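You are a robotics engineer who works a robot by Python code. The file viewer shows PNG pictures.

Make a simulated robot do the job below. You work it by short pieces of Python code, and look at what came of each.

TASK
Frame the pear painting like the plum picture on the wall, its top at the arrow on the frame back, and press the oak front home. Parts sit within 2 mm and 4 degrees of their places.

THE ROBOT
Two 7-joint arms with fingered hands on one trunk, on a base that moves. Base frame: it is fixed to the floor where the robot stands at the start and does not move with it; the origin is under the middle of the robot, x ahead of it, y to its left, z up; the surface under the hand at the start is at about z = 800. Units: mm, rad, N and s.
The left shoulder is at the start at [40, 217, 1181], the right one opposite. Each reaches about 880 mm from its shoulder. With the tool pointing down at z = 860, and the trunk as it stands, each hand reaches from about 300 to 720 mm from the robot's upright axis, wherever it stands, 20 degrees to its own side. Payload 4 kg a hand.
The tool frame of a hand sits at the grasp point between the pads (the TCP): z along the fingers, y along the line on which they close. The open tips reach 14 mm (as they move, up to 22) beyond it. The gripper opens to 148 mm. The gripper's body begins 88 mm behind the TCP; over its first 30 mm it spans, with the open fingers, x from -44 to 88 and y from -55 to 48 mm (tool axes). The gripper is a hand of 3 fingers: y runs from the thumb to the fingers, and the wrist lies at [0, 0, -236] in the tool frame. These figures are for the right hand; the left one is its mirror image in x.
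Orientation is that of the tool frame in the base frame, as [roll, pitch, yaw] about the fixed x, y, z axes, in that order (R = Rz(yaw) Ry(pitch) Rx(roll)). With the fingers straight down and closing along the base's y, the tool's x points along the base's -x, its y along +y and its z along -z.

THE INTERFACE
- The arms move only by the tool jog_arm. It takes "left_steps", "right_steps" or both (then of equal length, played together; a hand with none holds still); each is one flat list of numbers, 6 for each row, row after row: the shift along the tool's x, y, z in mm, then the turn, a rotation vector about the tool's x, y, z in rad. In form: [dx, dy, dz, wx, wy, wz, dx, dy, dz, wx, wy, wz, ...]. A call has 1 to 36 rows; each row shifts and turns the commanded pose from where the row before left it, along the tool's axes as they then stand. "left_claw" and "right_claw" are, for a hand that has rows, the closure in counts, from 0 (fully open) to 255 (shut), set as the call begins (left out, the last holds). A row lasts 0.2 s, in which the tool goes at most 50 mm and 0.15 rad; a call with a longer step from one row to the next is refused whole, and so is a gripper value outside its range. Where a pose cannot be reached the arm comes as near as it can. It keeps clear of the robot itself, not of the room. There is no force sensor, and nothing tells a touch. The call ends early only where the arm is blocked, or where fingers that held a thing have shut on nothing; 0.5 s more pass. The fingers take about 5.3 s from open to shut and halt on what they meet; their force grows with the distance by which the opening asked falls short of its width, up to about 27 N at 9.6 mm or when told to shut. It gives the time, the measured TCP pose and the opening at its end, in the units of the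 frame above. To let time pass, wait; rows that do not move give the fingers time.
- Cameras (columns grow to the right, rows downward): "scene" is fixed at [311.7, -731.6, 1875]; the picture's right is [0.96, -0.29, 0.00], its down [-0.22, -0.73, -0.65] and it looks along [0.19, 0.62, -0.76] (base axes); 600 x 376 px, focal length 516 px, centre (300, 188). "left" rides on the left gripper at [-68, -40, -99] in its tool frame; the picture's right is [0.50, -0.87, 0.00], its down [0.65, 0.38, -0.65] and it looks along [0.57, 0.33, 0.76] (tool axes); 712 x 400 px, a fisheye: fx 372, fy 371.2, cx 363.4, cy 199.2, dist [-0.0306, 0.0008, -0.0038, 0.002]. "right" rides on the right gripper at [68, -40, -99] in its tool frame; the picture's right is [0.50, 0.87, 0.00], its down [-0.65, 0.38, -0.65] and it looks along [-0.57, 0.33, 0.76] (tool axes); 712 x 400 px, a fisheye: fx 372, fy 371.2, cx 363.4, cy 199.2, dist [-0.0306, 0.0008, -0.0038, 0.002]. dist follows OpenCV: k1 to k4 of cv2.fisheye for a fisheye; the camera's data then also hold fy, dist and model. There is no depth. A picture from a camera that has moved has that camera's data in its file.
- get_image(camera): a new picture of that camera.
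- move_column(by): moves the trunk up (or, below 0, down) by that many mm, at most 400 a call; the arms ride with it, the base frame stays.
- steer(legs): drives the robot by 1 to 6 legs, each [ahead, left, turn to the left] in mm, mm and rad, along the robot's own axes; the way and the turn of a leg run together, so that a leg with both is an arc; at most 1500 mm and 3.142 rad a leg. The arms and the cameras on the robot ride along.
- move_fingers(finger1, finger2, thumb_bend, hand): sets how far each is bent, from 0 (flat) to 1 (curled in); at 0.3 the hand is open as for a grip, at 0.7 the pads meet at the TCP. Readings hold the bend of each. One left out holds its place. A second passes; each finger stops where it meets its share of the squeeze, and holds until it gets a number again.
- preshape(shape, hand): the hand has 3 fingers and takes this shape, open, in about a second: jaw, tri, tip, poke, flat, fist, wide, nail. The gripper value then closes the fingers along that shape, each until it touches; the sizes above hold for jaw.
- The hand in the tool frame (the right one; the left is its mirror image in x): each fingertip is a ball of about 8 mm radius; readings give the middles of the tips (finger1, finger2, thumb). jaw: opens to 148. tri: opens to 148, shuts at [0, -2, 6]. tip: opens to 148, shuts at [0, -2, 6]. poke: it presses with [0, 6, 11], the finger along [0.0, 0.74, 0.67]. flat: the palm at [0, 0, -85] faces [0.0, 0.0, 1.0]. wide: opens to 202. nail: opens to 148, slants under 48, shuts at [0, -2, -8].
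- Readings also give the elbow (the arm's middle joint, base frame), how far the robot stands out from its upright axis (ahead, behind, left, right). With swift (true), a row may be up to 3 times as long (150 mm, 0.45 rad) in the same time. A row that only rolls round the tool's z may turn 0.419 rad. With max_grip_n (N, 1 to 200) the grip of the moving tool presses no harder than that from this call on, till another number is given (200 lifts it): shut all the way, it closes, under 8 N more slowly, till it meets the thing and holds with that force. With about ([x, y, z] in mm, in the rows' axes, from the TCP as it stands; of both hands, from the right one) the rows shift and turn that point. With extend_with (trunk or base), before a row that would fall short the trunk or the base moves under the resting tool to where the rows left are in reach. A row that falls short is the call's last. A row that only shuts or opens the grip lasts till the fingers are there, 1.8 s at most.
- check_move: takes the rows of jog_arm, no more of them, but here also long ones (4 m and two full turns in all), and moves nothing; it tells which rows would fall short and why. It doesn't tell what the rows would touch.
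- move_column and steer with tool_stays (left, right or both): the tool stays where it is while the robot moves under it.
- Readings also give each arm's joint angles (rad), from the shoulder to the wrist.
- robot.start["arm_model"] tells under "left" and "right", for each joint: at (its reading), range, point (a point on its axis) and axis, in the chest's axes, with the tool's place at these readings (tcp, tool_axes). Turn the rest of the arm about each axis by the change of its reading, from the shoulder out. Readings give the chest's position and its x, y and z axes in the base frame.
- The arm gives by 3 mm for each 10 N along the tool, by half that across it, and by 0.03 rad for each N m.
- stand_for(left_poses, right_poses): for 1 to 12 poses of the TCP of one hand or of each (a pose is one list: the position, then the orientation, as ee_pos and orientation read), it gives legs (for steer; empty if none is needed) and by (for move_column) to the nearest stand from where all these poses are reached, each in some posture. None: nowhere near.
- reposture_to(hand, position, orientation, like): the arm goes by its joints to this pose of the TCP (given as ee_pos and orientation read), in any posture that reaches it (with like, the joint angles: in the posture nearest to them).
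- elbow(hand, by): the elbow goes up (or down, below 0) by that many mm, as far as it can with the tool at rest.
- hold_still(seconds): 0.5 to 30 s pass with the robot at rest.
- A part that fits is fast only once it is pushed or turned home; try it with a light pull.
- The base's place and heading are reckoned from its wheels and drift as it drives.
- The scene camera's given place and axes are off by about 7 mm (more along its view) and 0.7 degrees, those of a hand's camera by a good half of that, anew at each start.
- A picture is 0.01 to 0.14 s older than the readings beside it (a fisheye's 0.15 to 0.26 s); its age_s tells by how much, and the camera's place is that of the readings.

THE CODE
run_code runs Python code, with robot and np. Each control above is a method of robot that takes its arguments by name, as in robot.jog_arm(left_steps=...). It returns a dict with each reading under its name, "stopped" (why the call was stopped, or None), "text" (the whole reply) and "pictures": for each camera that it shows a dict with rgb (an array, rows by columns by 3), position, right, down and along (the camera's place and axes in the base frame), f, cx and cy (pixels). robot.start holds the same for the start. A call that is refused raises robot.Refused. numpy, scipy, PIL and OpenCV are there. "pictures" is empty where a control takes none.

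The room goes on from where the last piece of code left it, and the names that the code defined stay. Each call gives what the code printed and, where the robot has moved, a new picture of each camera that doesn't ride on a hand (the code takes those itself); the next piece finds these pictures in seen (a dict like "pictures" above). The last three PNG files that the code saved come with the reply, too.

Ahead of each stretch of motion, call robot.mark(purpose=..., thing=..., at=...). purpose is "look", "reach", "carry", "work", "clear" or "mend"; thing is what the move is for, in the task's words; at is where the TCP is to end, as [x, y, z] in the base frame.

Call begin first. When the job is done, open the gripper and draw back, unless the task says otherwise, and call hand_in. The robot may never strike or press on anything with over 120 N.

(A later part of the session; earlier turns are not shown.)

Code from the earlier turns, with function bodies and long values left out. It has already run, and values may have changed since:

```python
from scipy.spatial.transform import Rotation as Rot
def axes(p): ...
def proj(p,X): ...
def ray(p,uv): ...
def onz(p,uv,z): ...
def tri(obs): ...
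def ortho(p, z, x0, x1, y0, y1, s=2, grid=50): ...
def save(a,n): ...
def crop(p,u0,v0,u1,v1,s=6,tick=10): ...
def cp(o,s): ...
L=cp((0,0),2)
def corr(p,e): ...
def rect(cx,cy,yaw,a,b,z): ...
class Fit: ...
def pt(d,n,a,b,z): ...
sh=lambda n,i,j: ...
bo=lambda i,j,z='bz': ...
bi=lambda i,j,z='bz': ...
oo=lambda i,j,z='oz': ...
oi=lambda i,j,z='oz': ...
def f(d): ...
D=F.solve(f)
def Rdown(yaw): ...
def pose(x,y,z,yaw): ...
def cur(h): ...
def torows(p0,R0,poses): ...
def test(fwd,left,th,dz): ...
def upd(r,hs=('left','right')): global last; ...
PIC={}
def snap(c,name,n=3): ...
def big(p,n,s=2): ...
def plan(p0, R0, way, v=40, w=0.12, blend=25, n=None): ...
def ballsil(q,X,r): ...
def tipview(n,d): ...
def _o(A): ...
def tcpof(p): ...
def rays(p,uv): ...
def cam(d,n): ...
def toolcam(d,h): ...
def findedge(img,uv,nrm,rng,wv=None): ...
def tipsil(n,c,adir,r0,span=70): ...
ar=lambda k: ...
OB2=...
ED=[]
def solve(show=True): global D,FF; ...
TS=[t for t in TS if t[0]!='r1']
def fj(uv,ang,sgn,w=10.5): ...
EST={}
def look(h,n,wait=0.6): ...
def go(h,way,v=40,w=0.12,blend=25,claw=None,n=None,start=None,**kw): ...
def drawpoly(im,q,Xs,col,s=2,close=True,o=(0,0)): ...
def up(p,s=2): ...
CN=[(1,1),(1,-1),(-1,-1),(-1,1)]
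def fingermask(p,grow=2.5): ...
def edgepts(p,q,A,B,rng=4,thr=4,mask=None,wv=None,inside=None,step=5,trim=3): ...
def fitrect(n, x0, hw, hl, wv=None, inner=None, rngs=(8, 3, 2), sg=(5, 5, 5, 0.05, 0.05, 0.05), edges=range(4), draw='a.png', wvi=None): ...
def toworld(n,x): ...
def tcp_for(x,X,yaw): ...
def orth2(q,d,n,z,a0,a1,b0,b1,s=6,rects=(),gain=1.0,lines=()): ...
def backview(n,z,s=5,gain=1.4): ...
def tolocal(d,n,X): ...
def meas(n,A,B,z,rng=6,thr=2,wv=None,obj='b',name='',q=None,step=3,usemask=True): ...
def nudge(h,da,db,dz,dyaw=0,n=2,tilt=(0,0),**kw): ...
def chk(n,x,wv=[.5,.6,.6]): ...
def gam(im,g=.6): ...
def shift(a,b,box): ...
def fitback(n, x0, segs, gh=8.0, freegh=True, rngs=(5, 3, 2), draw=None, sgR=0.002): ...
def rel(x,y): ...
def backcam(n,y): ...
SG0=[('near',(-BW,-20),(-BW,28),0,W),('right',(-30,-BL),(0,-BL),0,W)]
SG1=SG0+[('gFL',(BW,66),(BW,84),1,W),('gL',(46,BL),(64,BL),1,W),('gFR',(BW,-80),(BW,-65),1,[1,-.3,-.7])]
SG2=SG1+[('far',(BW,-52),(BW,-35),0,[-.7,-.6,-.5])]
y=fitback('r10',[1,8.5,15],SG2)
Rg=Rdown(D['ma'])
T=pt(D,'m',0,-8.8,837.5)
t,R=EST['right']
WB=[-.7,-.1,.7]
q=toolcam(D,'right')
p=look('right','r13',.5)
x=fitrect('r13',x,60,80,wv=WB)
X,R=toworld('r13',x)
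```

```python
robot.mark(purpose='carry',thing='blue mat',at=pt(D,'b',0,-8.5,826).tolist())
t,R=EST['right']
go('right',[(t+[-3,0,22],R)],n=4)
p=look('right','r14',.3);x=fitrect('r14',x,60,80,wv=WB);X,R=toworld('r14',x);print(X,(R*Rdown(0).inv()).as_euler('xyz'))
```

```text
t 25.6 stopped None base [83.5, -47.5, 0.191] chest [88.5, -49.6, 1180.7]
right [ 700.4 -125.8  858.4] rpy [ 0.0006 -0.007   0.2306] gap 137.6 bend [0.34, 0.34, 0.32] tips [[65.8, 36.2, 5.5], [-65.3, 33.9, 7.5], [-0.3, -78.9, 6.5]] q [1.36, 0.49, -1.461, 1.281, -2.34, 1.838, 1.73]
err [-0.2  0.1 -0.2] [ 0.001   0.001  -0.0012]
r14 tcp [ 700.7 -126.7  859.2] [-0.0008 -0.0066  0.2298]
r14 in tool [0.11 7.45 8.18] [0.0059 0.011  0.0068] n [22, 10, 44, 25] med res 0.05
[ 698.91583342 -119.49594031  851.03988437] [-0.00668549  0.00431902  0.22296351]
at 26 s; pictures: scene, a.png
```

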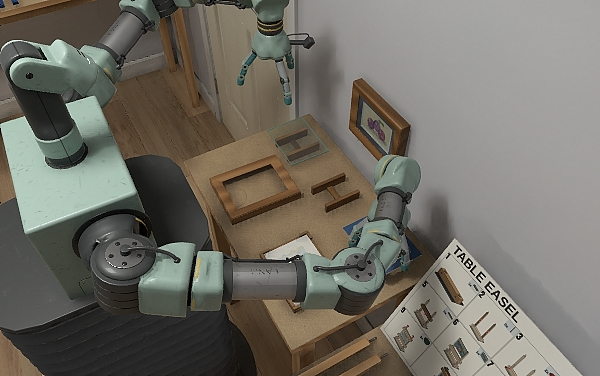

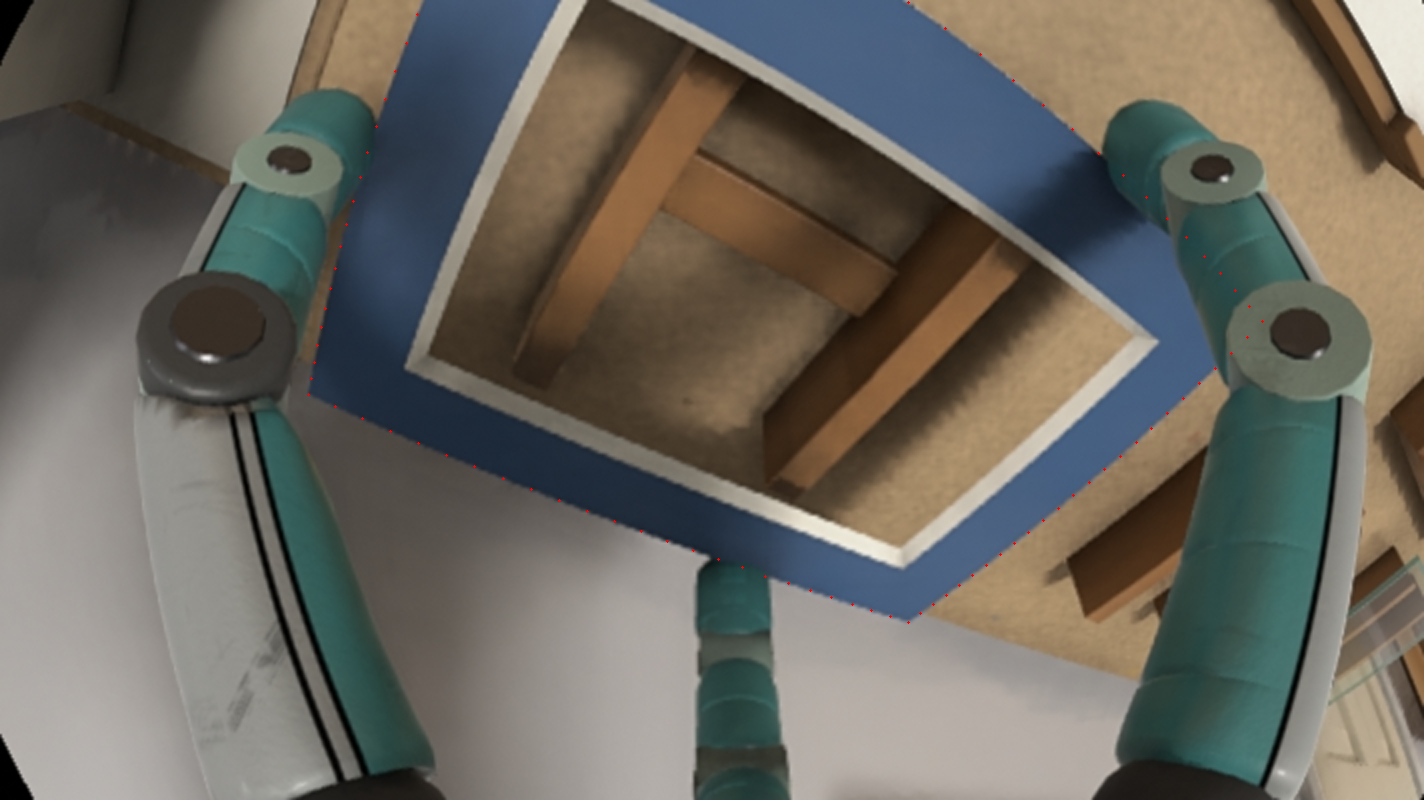

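```python
xs=x.copy(); xs[3:5]*=.7
T,R=tcp_for(xs,pt(D,'b',.3,-.2,823.5),0.207)
t,R0=EST['right']
go('right',[(T+[12,0,26],R),(T+[0,0,12],R),(T,R)],v=26,blend=12)
p=look('right','r15');x=fitrect('r15',x,60,80,wv=WB,draw=None)
def guess(n):
    t,R=tcpof(PIC[n]);return R.inv().apply(pt(D,'b',0,0,D['b0'])-t)
print(guess('r15'));y=fitback('r15',guess('r15'),SG0,draw='a.png');rel(x,y)
```

```text
t 28.4 stopped None base [83.5, -47.5, 0.191] chest [88.0, -51.1, 1180.6]
right [ 498.5 -121.   829.8] rpy [ 0.0026 -0.002   0.2216] gap 137.7 bend [0.34, 0.34, 0.32] tips [[65.8, 36.2, 5.5], [-65.0, 35.2, 5.4], [-0.3, -78.9, 6.5]] q [1.183, 0.663, -1.475, 2.119, -2.548, 1.953, 2.334]
err [-0.5  0.7 -1.8] [-0.0027  0.0052  0.0078]
r15 tcp [ 498.6 -121.9  829.9] [ 0.0036 -0.0014  0.2195]
r15 in tool [0.34 7.72 7.96] [-0.0032  0.0033  0.0091] n [21, 10, 46, 25] med res 0.06
[-0.0893769   7.77790088 19.50832963]
r15 back in tool [-0.51  7.11 19.32] [0.0036 0.0014 0.012 ] gh 8.0 [('near', 29, -0.09), ('right', 22, -0.01)]
  rel a,b,h [-0.87  0.56 11.36] rot [0.0069 0.0019 0.0028]
at 28 s; pictures: scene, a.png
```

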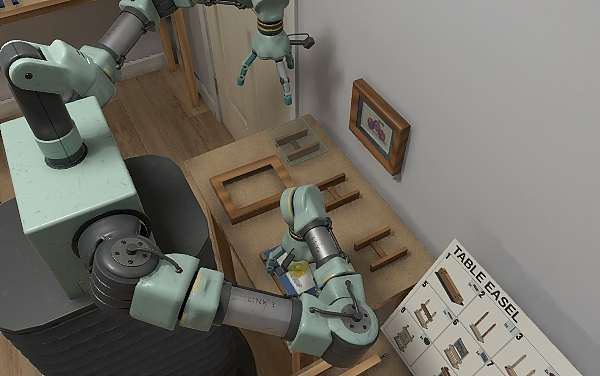

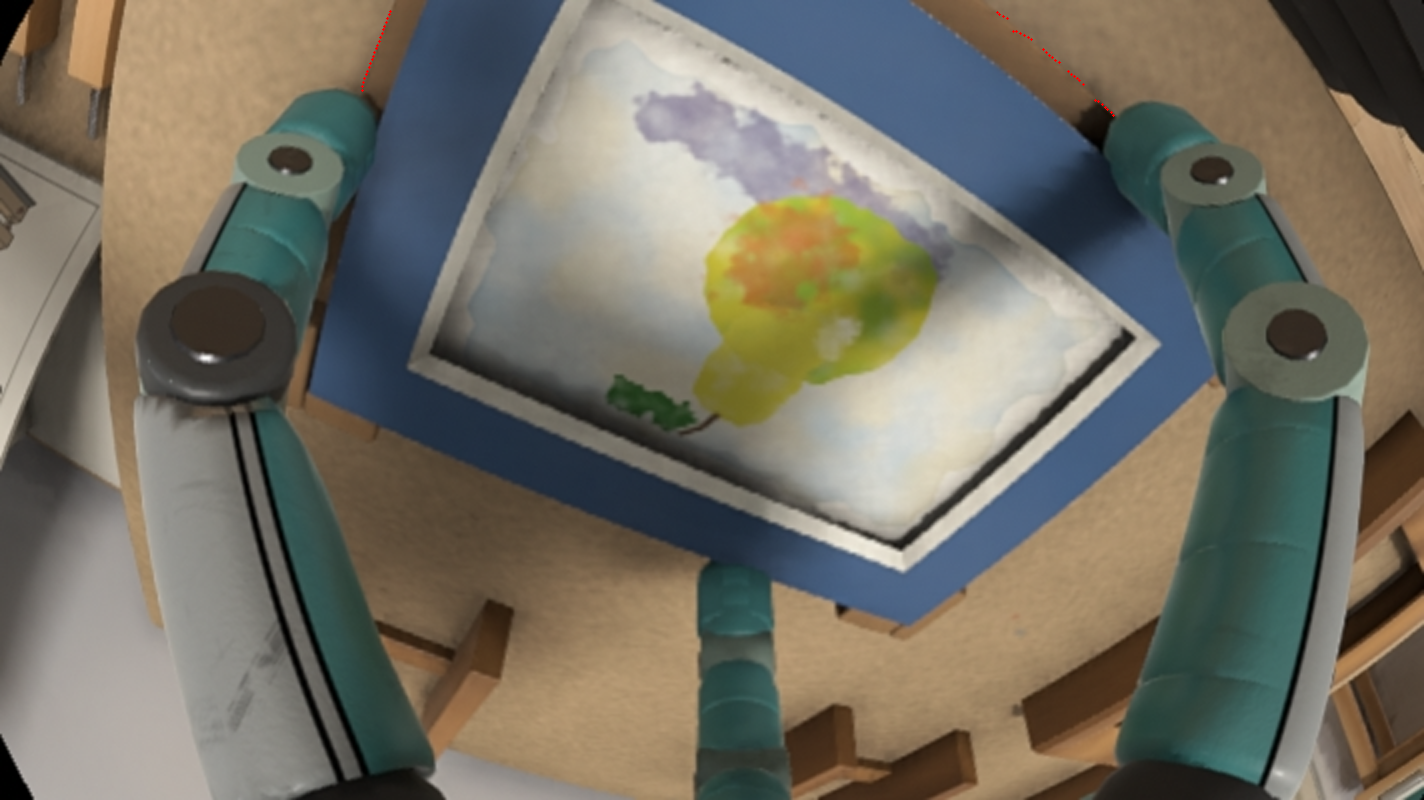

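```python
y=fitback('r15',y[:3],SG1,gh=8,freegh=False);rel(x,y)
save(orth2(backcam('r15',y),D,'b',D['b0']+8,-80,80,-100,100,7,[(68,88,(0,255,255)),(61,81,(255,0,0))],1.2),'b.png')
```

```text
r15 back in tool [-0.56  7.53 17.94] [0.0035 0.0013 0.0148] gh 8.0 [('near', 30, -0.1), ('right', 22, 0.01), ('gFL', 12, 0.11), ('gL', 13, 0.05)]
  rel a,b,h [-0.91  0.14  9.98] rot [0.0068 0.002  0.0057]
at 28 s; pictures: b.png
```

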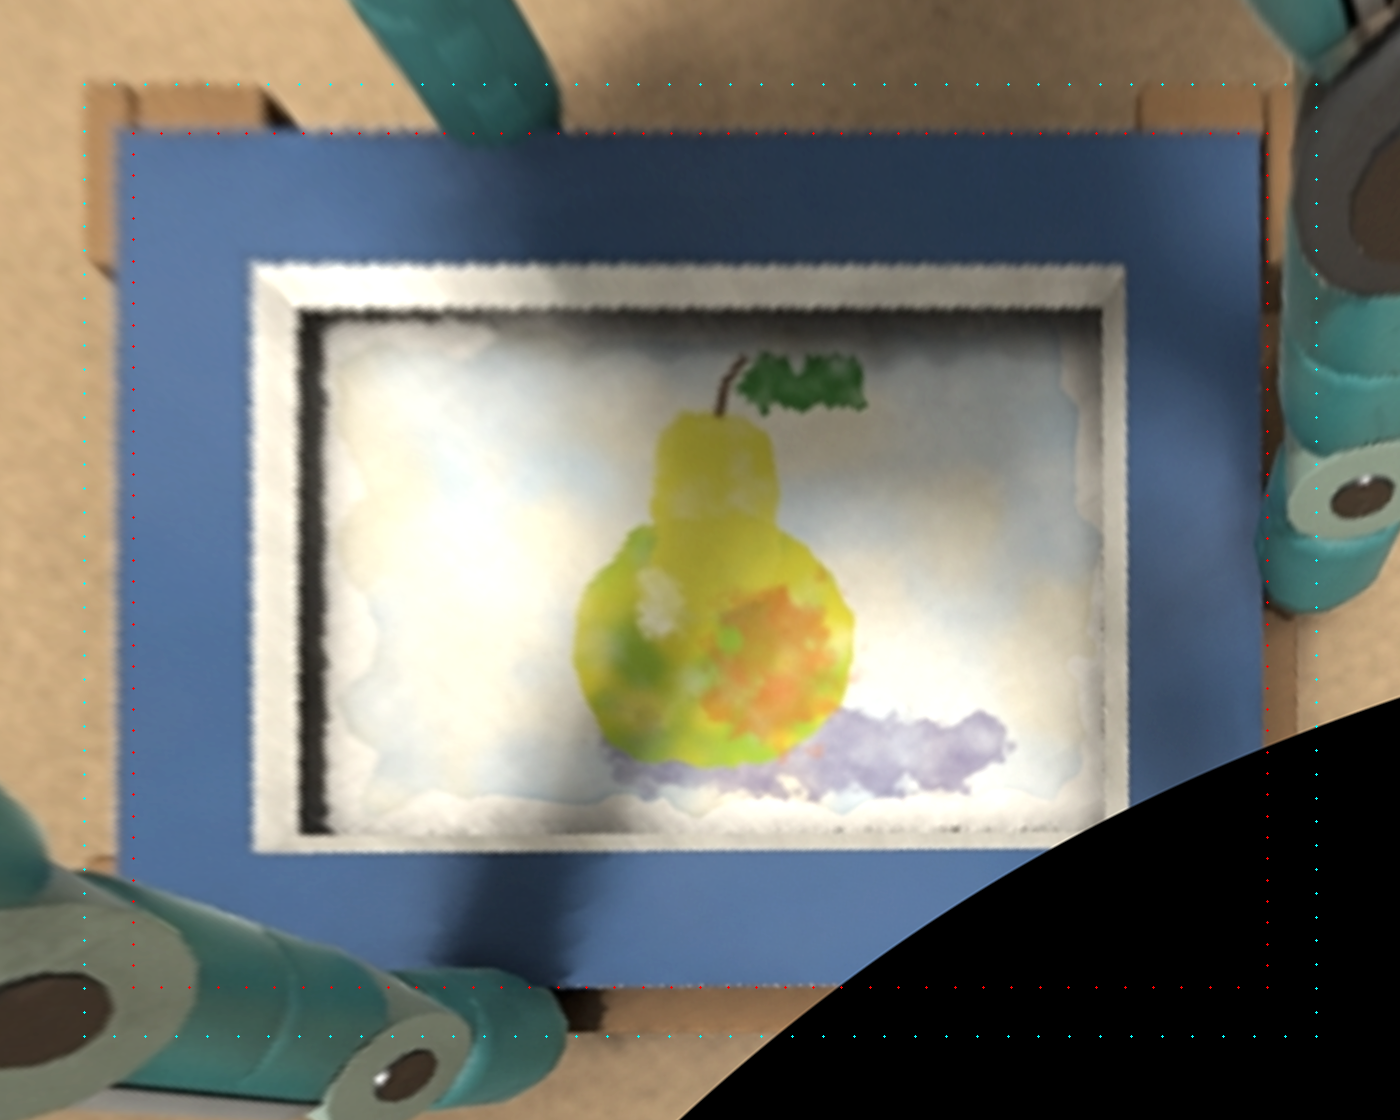

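```python
t,R=EST['right'];Rb_=Rot.from_euler('z',D['ba']);R1_=Rot.from_euler('z',-.006)*R
go('right',[(t+Rb_.apply([1.1,-.2,-.1]),R1_),(t+Rb_.apply([1.1,-.2,-2.2]),R1_)],n=3,blend=.3)
p=look('right','r16');x=fitrect('r16',x,60,80,wv=WB,draw=None);y=fitback('r16',y[:3]+[1,0,-2],SG1,gh=8,freegh=False);rel(x,y)
save(orth2(backcam('r16',y),D,'b',D['b0']+8,-80,80,-100,100,7,[(68,88,(0,255,255)),(61,81,(255,0,0))],1.2),'b.png')
```

```text
t 29.5 stopped None base [83.5, -47.5, 0.191] chest [88.0, -51.1, 1180.6]
right [ 499.3 -121.6  828.1] rpy [ 0.0046 -0.001   0.2106] gap 137.8 bend [0.33, 0.34, 0.32] tips [[65.8, 36.2, 5.5], [-65.0, 35.2, 5.4], [-0.3, -78.9, 6.5]] q [1.178, 0.665, -1.473, 2.115, -2.55, 1.95, 2.339]
err [-0.4  0.3  0.4] [ 0.0009  0.0006 -0.0029]
r16 tcp [ 498.5 -122.   828.2] [2.800e-03 2.000e-04 2.126e-01]
r16 in tool [0.42 7.91 8.43] [0.     0.0022 0.0059] n [21, 10, 45, 25] med res 0.07
r16 back in tool [ 0.32  8.09 16.97] [ 0.0028 -0.0002  0.0073] gh 8.0 [('near', 34, -0.0), ('right', 23, -0.02), ('gFL', 12, 0.04), ('gL', 13, -0.02)]
  rel a,b,h [-0.1  -0.2   8.53] rot [0.0028 0.0024 0.0014]
at 29 s; pictures: scene, b.png
```

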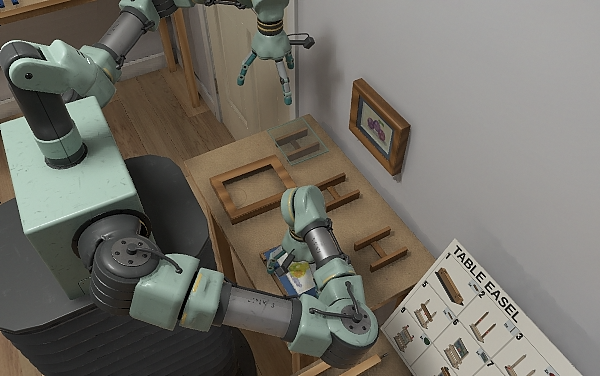

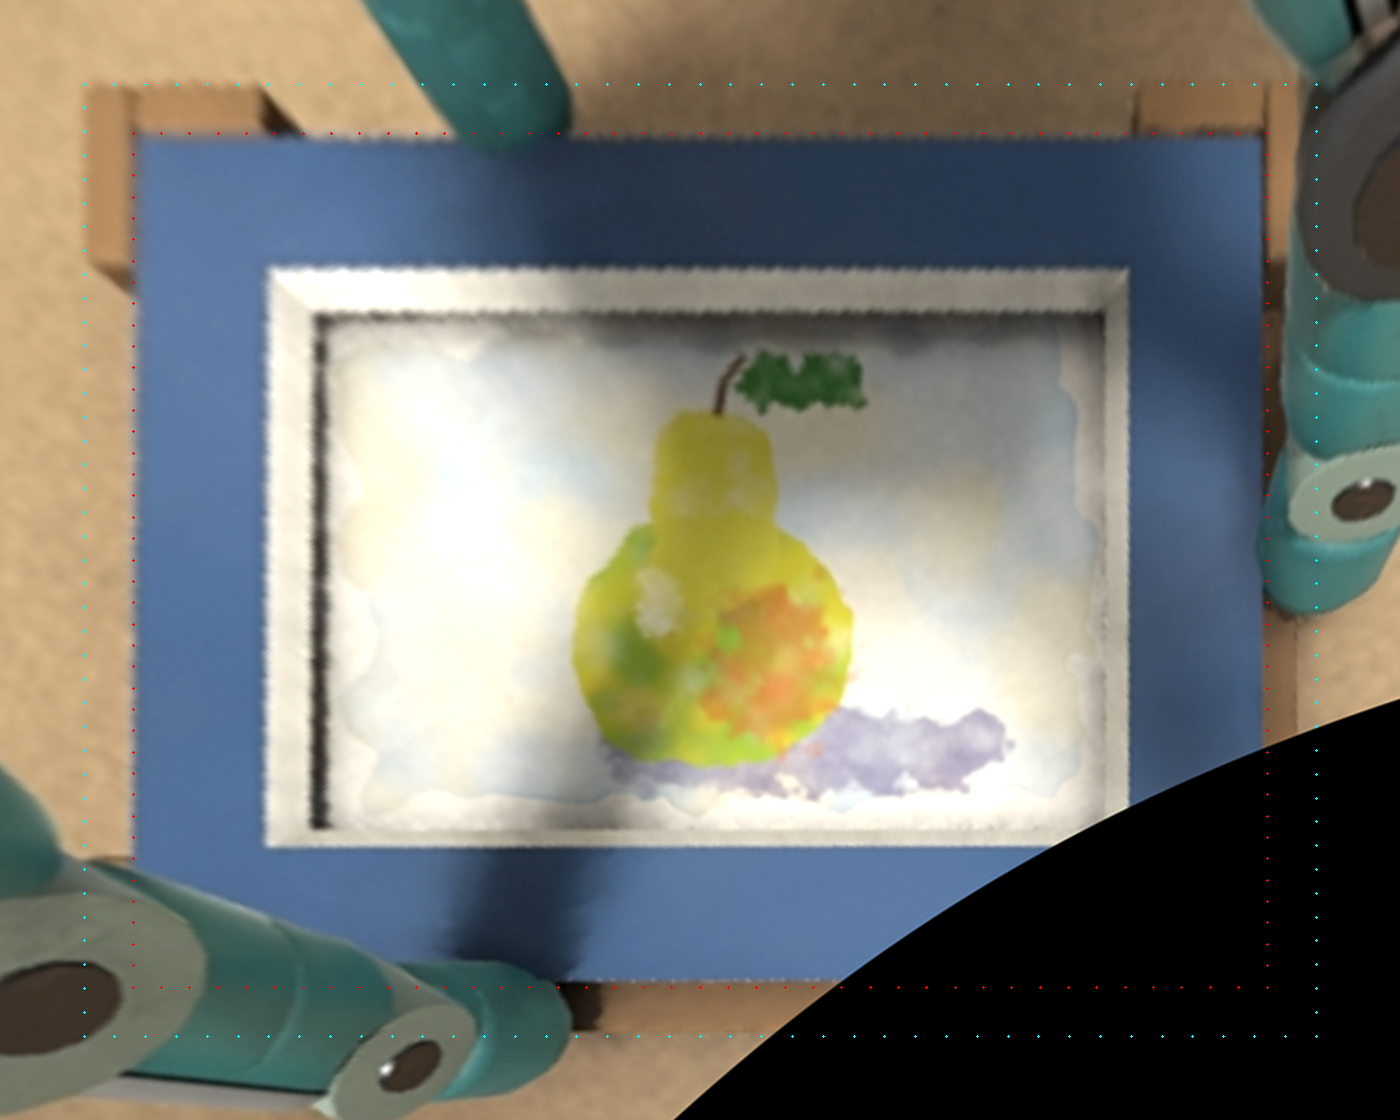

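```python
upd(robot.jog_arm(right_steps=[0,0,1.2,0,0,0]),['right'])
robot.mark(purpose='clear',thing='blue mat',at=cur('right')[0].tolist())
upd(robot.jog_arm(right_steps=[0]*6,right_claw=50),['right'])
p=look('right','r17',.4)
y=fitback('r17',[.5,8,15.5],SG2,gh=8,freegh=False);x=fitrect('r17',[.5,8,10,0,0,0],60,80,wv=WB,draw=None,rngs=(10,4,2));rel(x,y)
save(up(p),'a.png');save(orth2(backcam('r17',y),D,'b',D['b0']+5.5,-80,80,-100,100,7,[(68,88,(0,255,255)),(60,80,(255,0,0))],1.1),'b.png');save(crop(snap('left','l6'),620,0,712,110,s=9),'c.png')
```

```text
t 30.1 stopped None base [83.5, -47.5, 0.191] chest [87.8, -51.1, 1180.6]
right [ 498.8 -120.3  828.5] rpy [ 0.0046 -0.001   0.2126] gap 137.7 bend [0.33, 0.34, 0.32] tips [[65.8, 36.2, 5.5], [-65.0, 35.2, 5.4], [-0.3, -78.9, 6.5]] q [1.176, 0.663, -1.473, 2.114, -2.552, 1.95, 2.339]
t 31.7 stopped None base [83.5, -47.5, 0.191] chest [88.0, -51.1, 1180.6]
right [ 498.5 -121.5  826.2] rpy [ 0.0046 -0.001   0.2126] gap 161.3 bend [0.24, 0.24, 0.16] tips [[77.2, 43.6, 2.0], [-78.0, 44.7, 1.7], [0.0, -89.7, 1.6]] q [1.176, 0.663, -1.473, 2.114, -2.552, 1.948, 2.339]
r17 tcp [ 498.6 -120.8  827.1] [ 3.200e-03 -1.000e-04  2.128e-01]
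r17 back in tool [ 0.2   7.21 15.1 ] [0.0002 0.0004 0.0056] gh 8.0 [('near', 25, 0.16), ('right', 27, -0.01), ('gFL', 12, 0.23), ('gL', 13, -0.1), ('gFR', 5, 0.95), ('far', 18, -0.61)]
r17 in tool [0.34 7.69 9.2 ] [ 0.0019 -0.0039  0.0034] n [34, 30, 59, 32] med res 0.1
  rel a,b,h [-0.14  0.49  5.9 ] rot [-0.0017 -0.0043  0.0022]
at 32 s; pictures: scene, a.png, b.png, c.png
```

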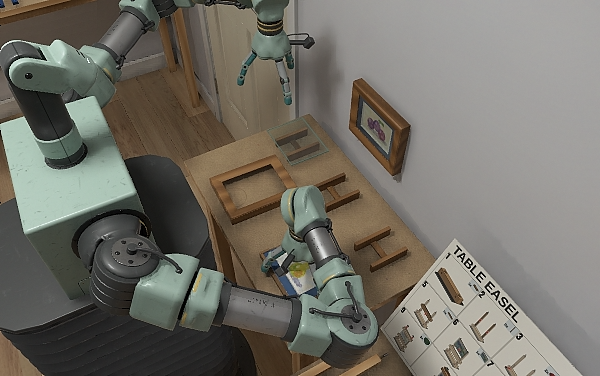

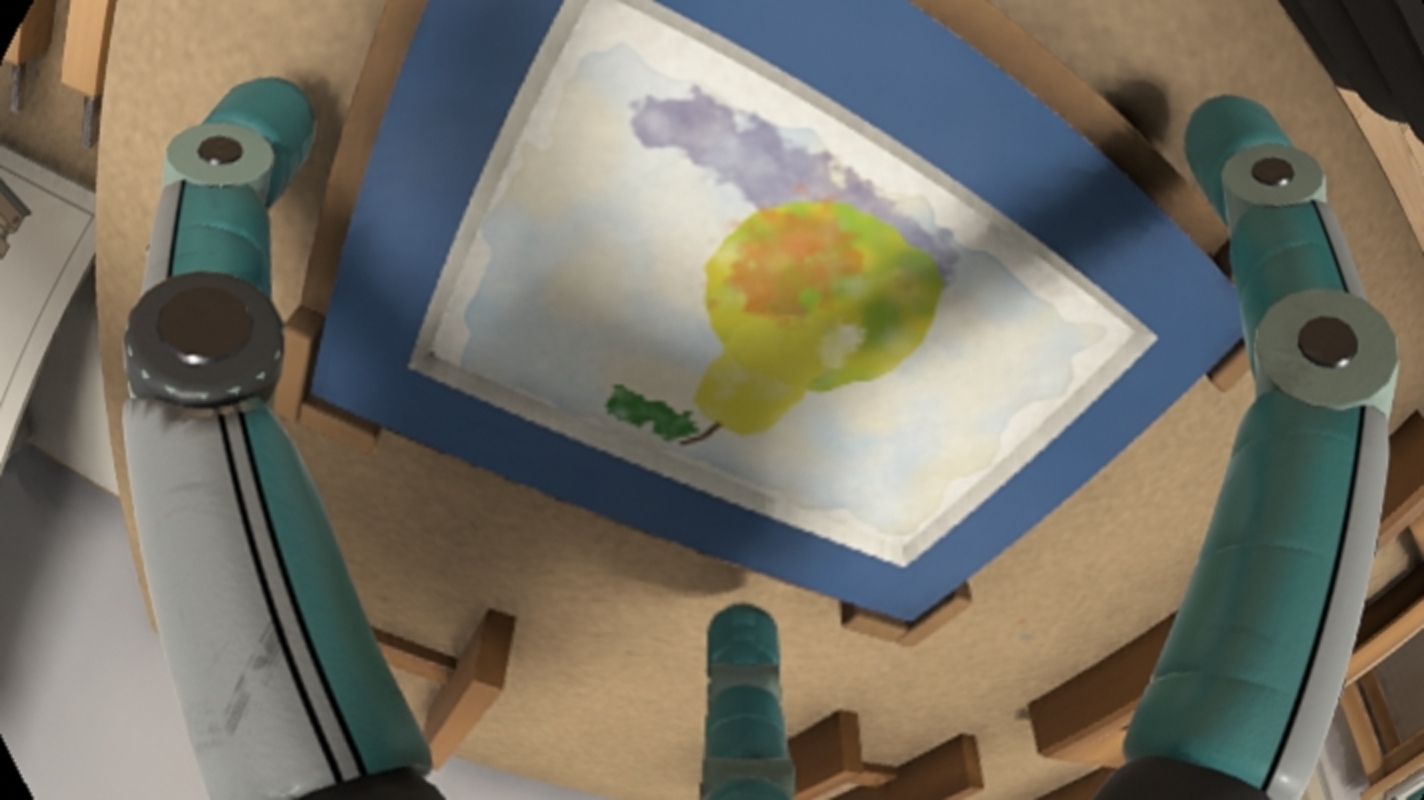

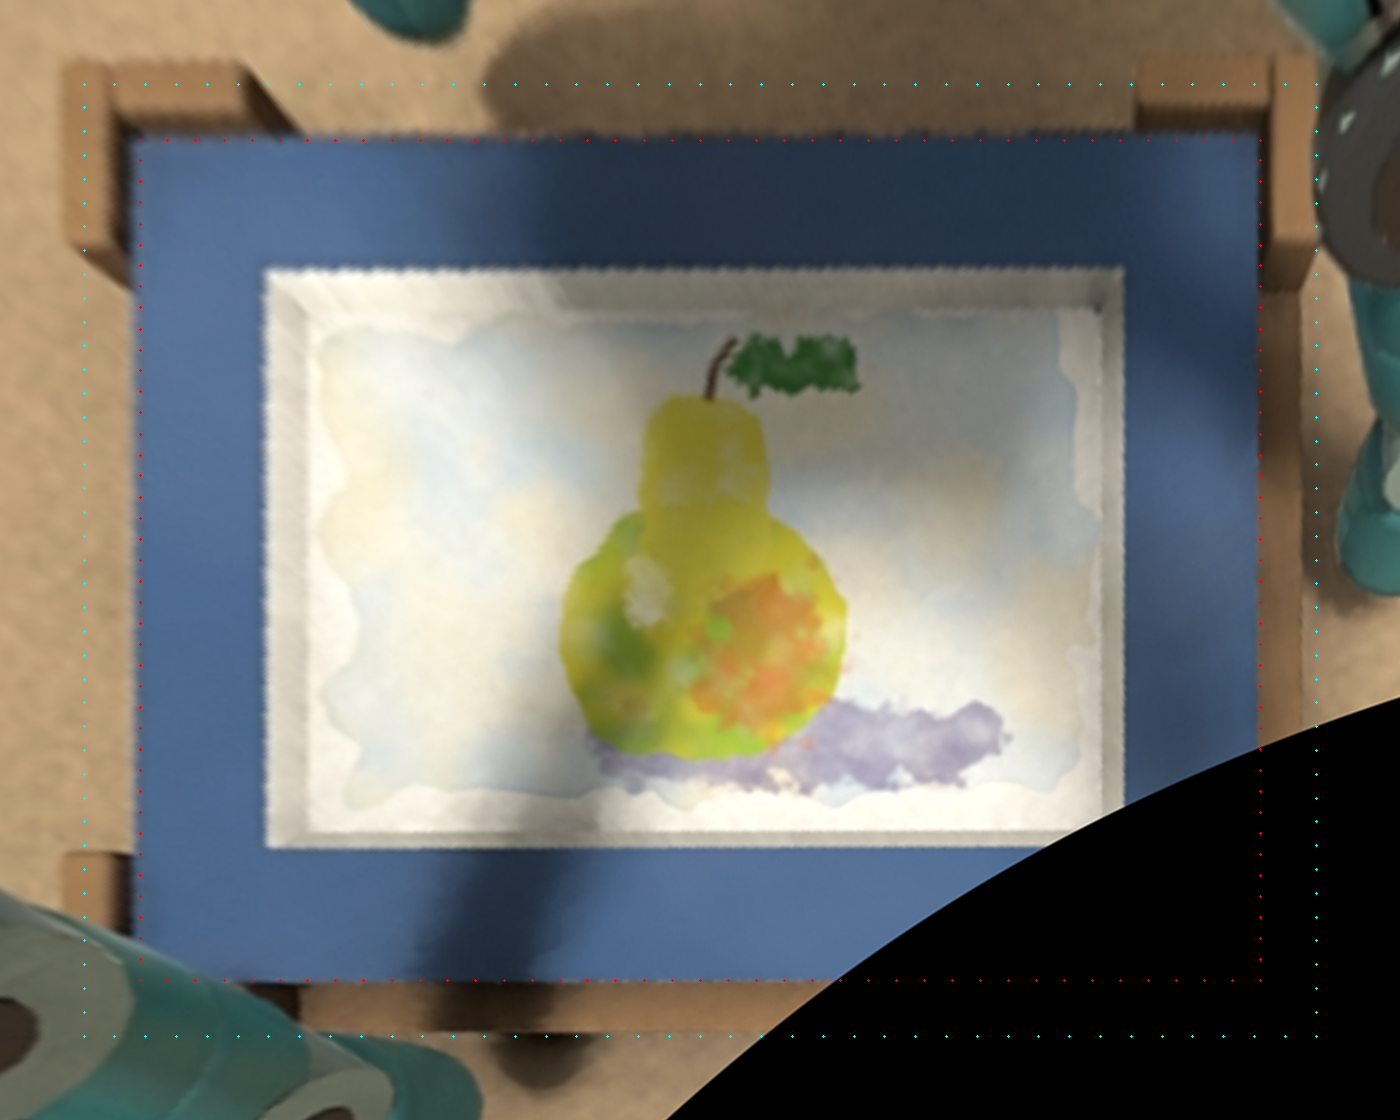

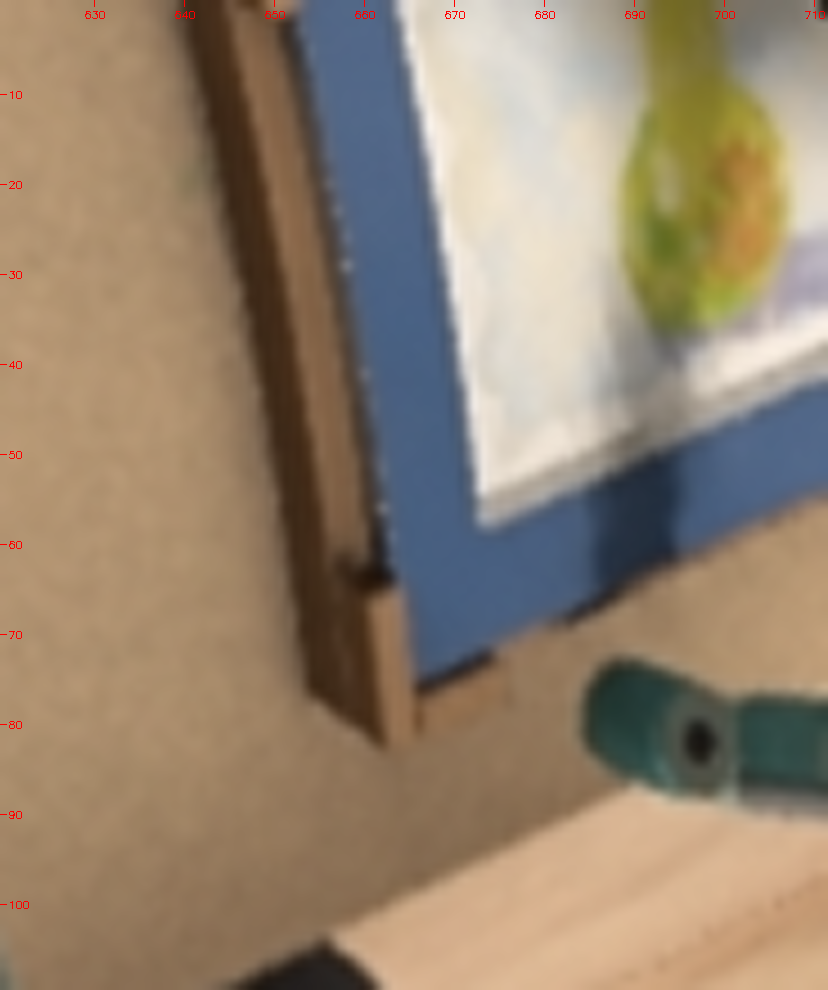

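```python
def go2(wl,wr,v=40,w=.12,blend=20,n=None,clawl=None,clawr=None,dry=False,**kw):
    if n is None: n=max(len(plan(*EST['left'],wl,v,w,blend)),len(plan(*EST['right'],wr,v,w,blend)))
    a={'left_steps':torows(*EST['left'],plan(*EST['left'],wl,v,w,blend,n)),'right_steps':torows(*EST['right'],plan(*EST['right'],wr,v,w,blend,n))}
    c=robot.check_move(**a)
    if dry or not c['text'].startswith('every row'): print('NOT MOVED',c['text']);return
    if clawl is not None:a['left_claw']=clawl
    if clawr is not None:a['right_claw']=clawr
    r=upd(robot.jog_arm(**a,**kw));EST['left']=(np.array(wl[-1][0]),wl[-1][1]);EST['right']=(np.array(wr[-1][0]),wr[-1][1]);return r
look('left','l7',0)
park=(pt(D,'b',-50,-265,880),Rdown(D['ba']+.45))
Rg=Rdown(D['ga']);G1=pt(D,'g',0,-8.8,872)
t,R=EST['right']
c=robot.check_move(left_steps=torows(*EST['left'],[(G1,Rg),(G1-[0,0,36],Rg),(G1,Rg),(pt(D,'b',0,-9,860),Rdown(D['ba'])),(pt(D,'b',0,-9,815),Rdown(D['ba']))]),right_steps=torows(t,R,[park]*5));print(c['text'][:300])
assert c['text'].startswith('every')
robot.mark(purpose='reach',thing='glass pane',at=pt(D,'g',0,-8.8,836).tolist())
upd(robot.preshape(shape='wide',hand='left'),['left'])
go2([(pt(D,'g',-8,-8.8,905),Rg),(G1,Rg)],[(t+[0,0,45],R),park],v=36,clawl=45)
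p=look('left','l8');look('right','r18',0)
im=up(p);drawpoly(im,cam(D,'l8'),[sh('g',*c)(D) for c in CN],(255,0,0));save(im,'a.png');save(up(PIC['r18']),'b.png')
```

```text
l7 tcp [ 550.   290.6 1060.9] [-1.000e-04  1.900e-03  1.862e-01]
every row is in reach
left fingertips at the last pose, as now bent (base frame): [[559.0, -70.0, 810.0], [420.0, -99.0, 810.0], [515.0, -205.0, 810.0]]
right fingertips at the last pose, as now bent (base frame): [[416.0, -398.0, 877.0], [538.0, -302.0, 878.0], [559.0, -456.0, 878.0]]
t 32.6 stopped None base [83.5, -47.5, 0.191] chest [88.0, -51.1, 1180.6]
left [ 551.   288.4 1061. ] rpy [-0.0016  0.002   0.1866] gap 201.1 bend [0.05, 0.05, 0.0] tips [[-94.7, 54.5, -11.4], [94.8, 54.2, -10.4], [0.1, -109.2, -13.2]] q [1.852, 0.742, -1.634, 1.613, -2.066, 2.082, -1.401]
t 36.4 stopped None base [83.5, -47.5, 0.191] chest [88.8, -52.1, 1181.0]
left [614.3 283.1 872.6] rpy [-0.0016 -0.003   0.1776] gap 165.7 bend [0.23, 0.23, 0.17] tips [[-79.3, 44.7, 1.3], [77.9, 45.2, 1.3], [0.1, -90.9, -0.3]] q [1.482, 0.595, -1.646, 1.337, -2.14, 1.712, -1.353]
right [ 504.  -384.   879.2] rpy [-6.000e-04  0.000e+00  6.576e-01] gap 161.2 bend [0.24, 0.24, 0.16] tips [[77.2, 43.6, 2.0], [-78.0, 44.7, 1.7], [0.0, -89.3, 2.2]] q [1.253, 1.401, -1.443, 2.152, -2.255, 1.733, 1.323]
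l8 tcp [615.3 281.5 872.1] [-2.100e-03 -1.000e-04  1.792e-01]
r18 tcp [ 503.5 -385.2  880.3] [-3.000e-04 -9.000e-04  6.583e-01]
at 36 s; pictures: scene, a.png, b.png
```

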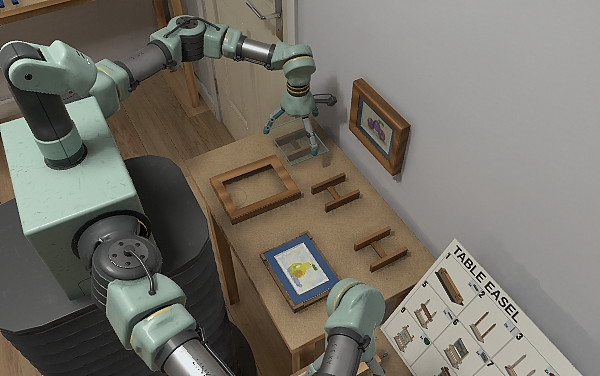

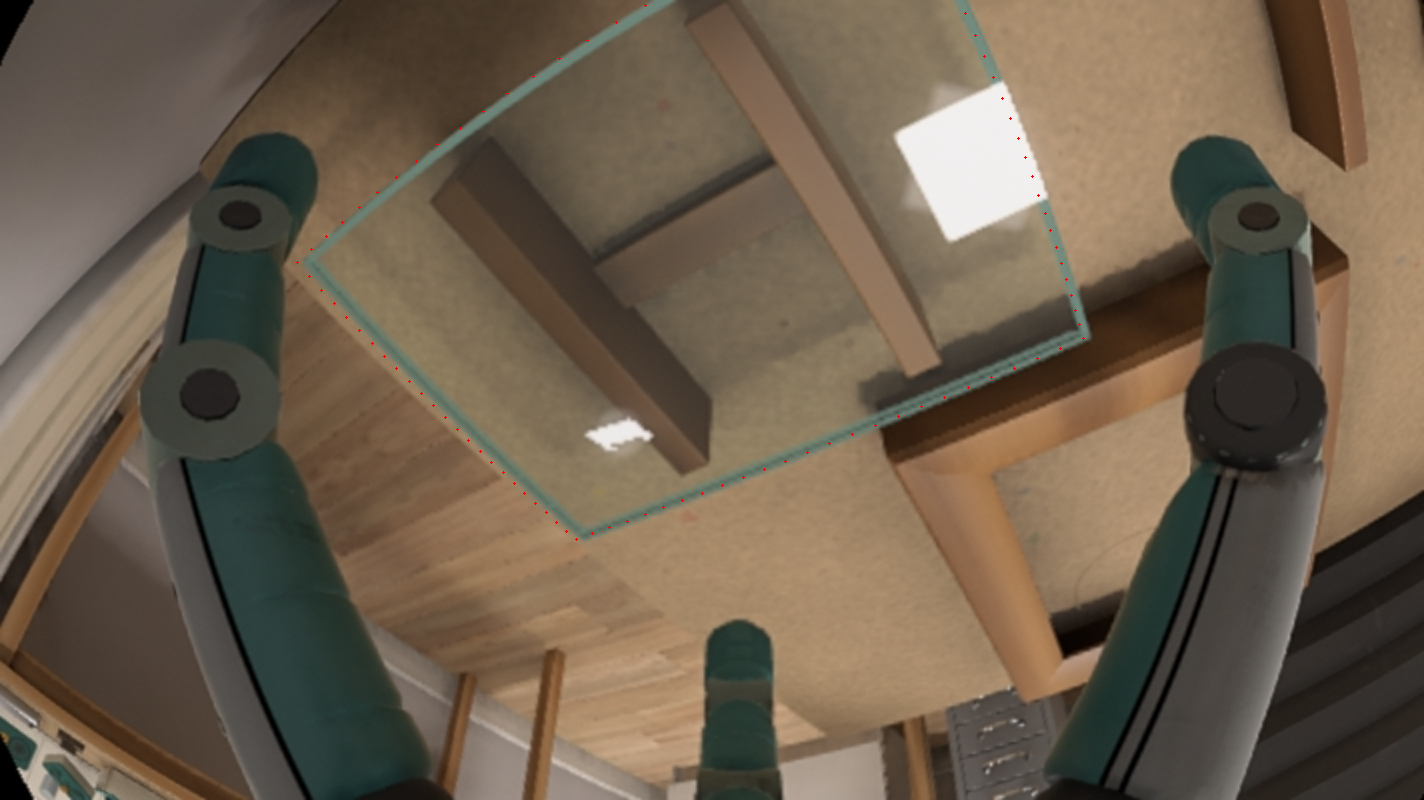

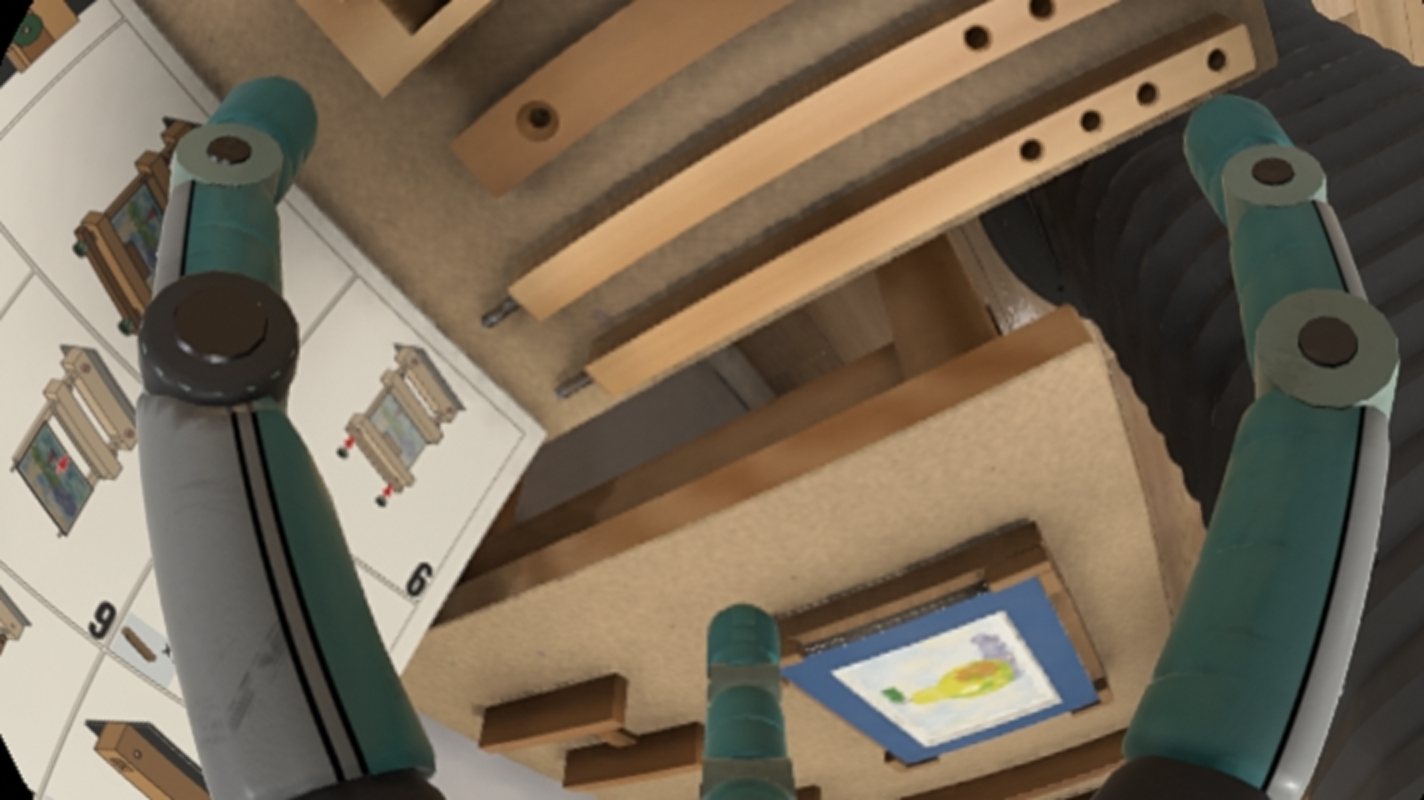

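```python
for n,k,c,a,r0 in [('l8',0,(133,91),30,25),('l8',1,(369,327),0,17),('l8',2,(611,93),-30,25)]:
    e=tipsil(n,c,a,r0);TS.append((n,k,rays(PIC[n],e),e))
WG=[-1,.65,.45]
xg=fitrect('l8',[0,10,44,0,0,0],60,80,wv=WG,draw='b.png');X,R=toworld('l8',xg);print(X,(R*Rdown(0).inv()).as_euler('xyz'))
def addrect(n,x,obj,wv,sg=.25):
    p=PIC[n];q=toolcam(D,p['cam']);m=fingermask(p);c=Rot.from_rotvec(x[3:]).apply([[-a*60,b*80,0] for a,b in CN])+x[:3]
    for i in range(4):
        e=edgepts(p,q,c[i],c[(i+1)%4],2,mask=m,wv=wv,inside=x[:3],step=12)
        if len(e)>2: ED.append((n,rays(p,e),e,sh(obj,*CN[i]),sh(obj,*CN[(i+1)%4]),sg*np.sqrt(len(e)/2)))
addrect('l8',xg,'g',WG)
for n,x0,o,wv in[('r2',[-32.5,4.6,57.9,0,0,.01],'p',[.5,.6,.6]),('r3',[1.45,9.35,10.15,0,0,.01],'p',[.5,.6,.6]),('r11',[.3,8,11.3,0,0,0],'m',WB)]:
    addrect(n,fitrect(n,x0,60,80,wv=wv,draw=None),o,wv)
OB2+=[('l8',L(880,430),oo(1,1,'tz')),('l8',L(992,474),oi(1,1)),('l8',L(1062,659),oi(-1,1)),
('r18',L(1034,519),bo(-1,-1,'tz')),('r6',L(1024,693),oo(1,-1,'tz')),('r6',L(1405,399),oo(-1,-1,'tz')),('r3',L(1167,63),oo(1,-1,'tz'))]
Dold=dict(D);solve()
xg=fitrect('l8',xg,60,80,wv=WG,draw='b.png');X,R=toworld('l8',xg);print(X,(R*Rdown(0).inv()).as_euler('xyz'))
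save(np.vstack([tipview(n,D) for n in ['r2','l1','l8']]),'a.png')
save(crop(PIC['r18'],380,250,570,400,s=8),'c.png')
```

```text
l8 in tool [ 0.06 11.21 43.26] [-0.0006  0.0036 -0.0058] n [54, 35, 39, 36] med res 0.08
[613.25607555 292.43159772 828.83379475] [-0.00148023  0.00354894  0.18499794]
r2 in tool [-32.55   4.58  57.89] [ 0.001  -0.0021  0.0097] n [52, 36, 50, 36] med res 0.08
r3 in tool [ 1.45  9.35 10.15] [-0.001  -0.0027  0.0091] n [28, 35, 57, 35] med res 0.07
r11 in tool [ 0.33  8.04 11.35] [-0.001   0.0038 -0.002 ] n [35, 30, 59, 35] med res 0.06
scene0=-3.0±3.6; scene1=5.1±3.8; scene2=-4.7±2.4; scene3=-0.0020±0.0028; scene4=0.0040±0.0026; scene5=0.0150±0.0021; left0=-1.0±0.4; left1=-4.8±0.5; left2=-2.8±0.5; left3=0.0007±0.0018; left4=-0.0117±0.0019; left5=-0.0036±0.0012; right0=-4.7±0.3; right1=0.8±0.5; right2=4.7±0.5; right3=0.0008±0.0011; right4=0.0004±0.0011; right5=-0.0083±0.0011; px=656.6±0.3; py=87.5±0.3; pa=0.2072±0.0016; mx=701.1±0.4; my=-117.7±0.4; ma=0.2329±0.0019; gx=614.0±0.4; gy=293.3±0.5; ga=0.1800±0.0019; bx=497.0±0.4; by=-114.5±0.4; ba=0.2075±0.0017; ox=454.5±0.4; oy=169.3±0.4; oa=0.1701±0.0020; tx=288.8±1.0; ty=334.8±1.7; ta=0.2±0.2; sw=60.0±0.1; sl=80.0±0.1; sz=828.3±0.7; bw=67.5±0.2; bl=87.2±0.2; bz=819.8±0.8; gw=6.9±0.2; b0=811.5±1.1; ow=80.6±0.2; ol=99.6±0.2; oz=819.3±0.7; om=26.7±0.2; tz=800.0±0.7; a1=52.1±0.5; a0=36.2±0.4; aw=11.1±0.3; tr=8.9±0.2; tdz=-0.1±0.5; odx=0.6±0.6; ody=1.0±0.8; oda=-0.0059±0.0014
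rms 0.9850074977797697
big [(96, 'l8', [440.0, 214.0], [-2.7, -10.3])]
l8 in tool [-0.28 11.19 43.66] [ 0.0031  0.0021 -0.003 ] n [54, 35, 39, 36] med res 0.07
[613.59446994 292.47947437 828.43007883] [-0.00517601  0.00203461  0.18225584]
at 36 s; pictures: b.png, a.png, c.png
```

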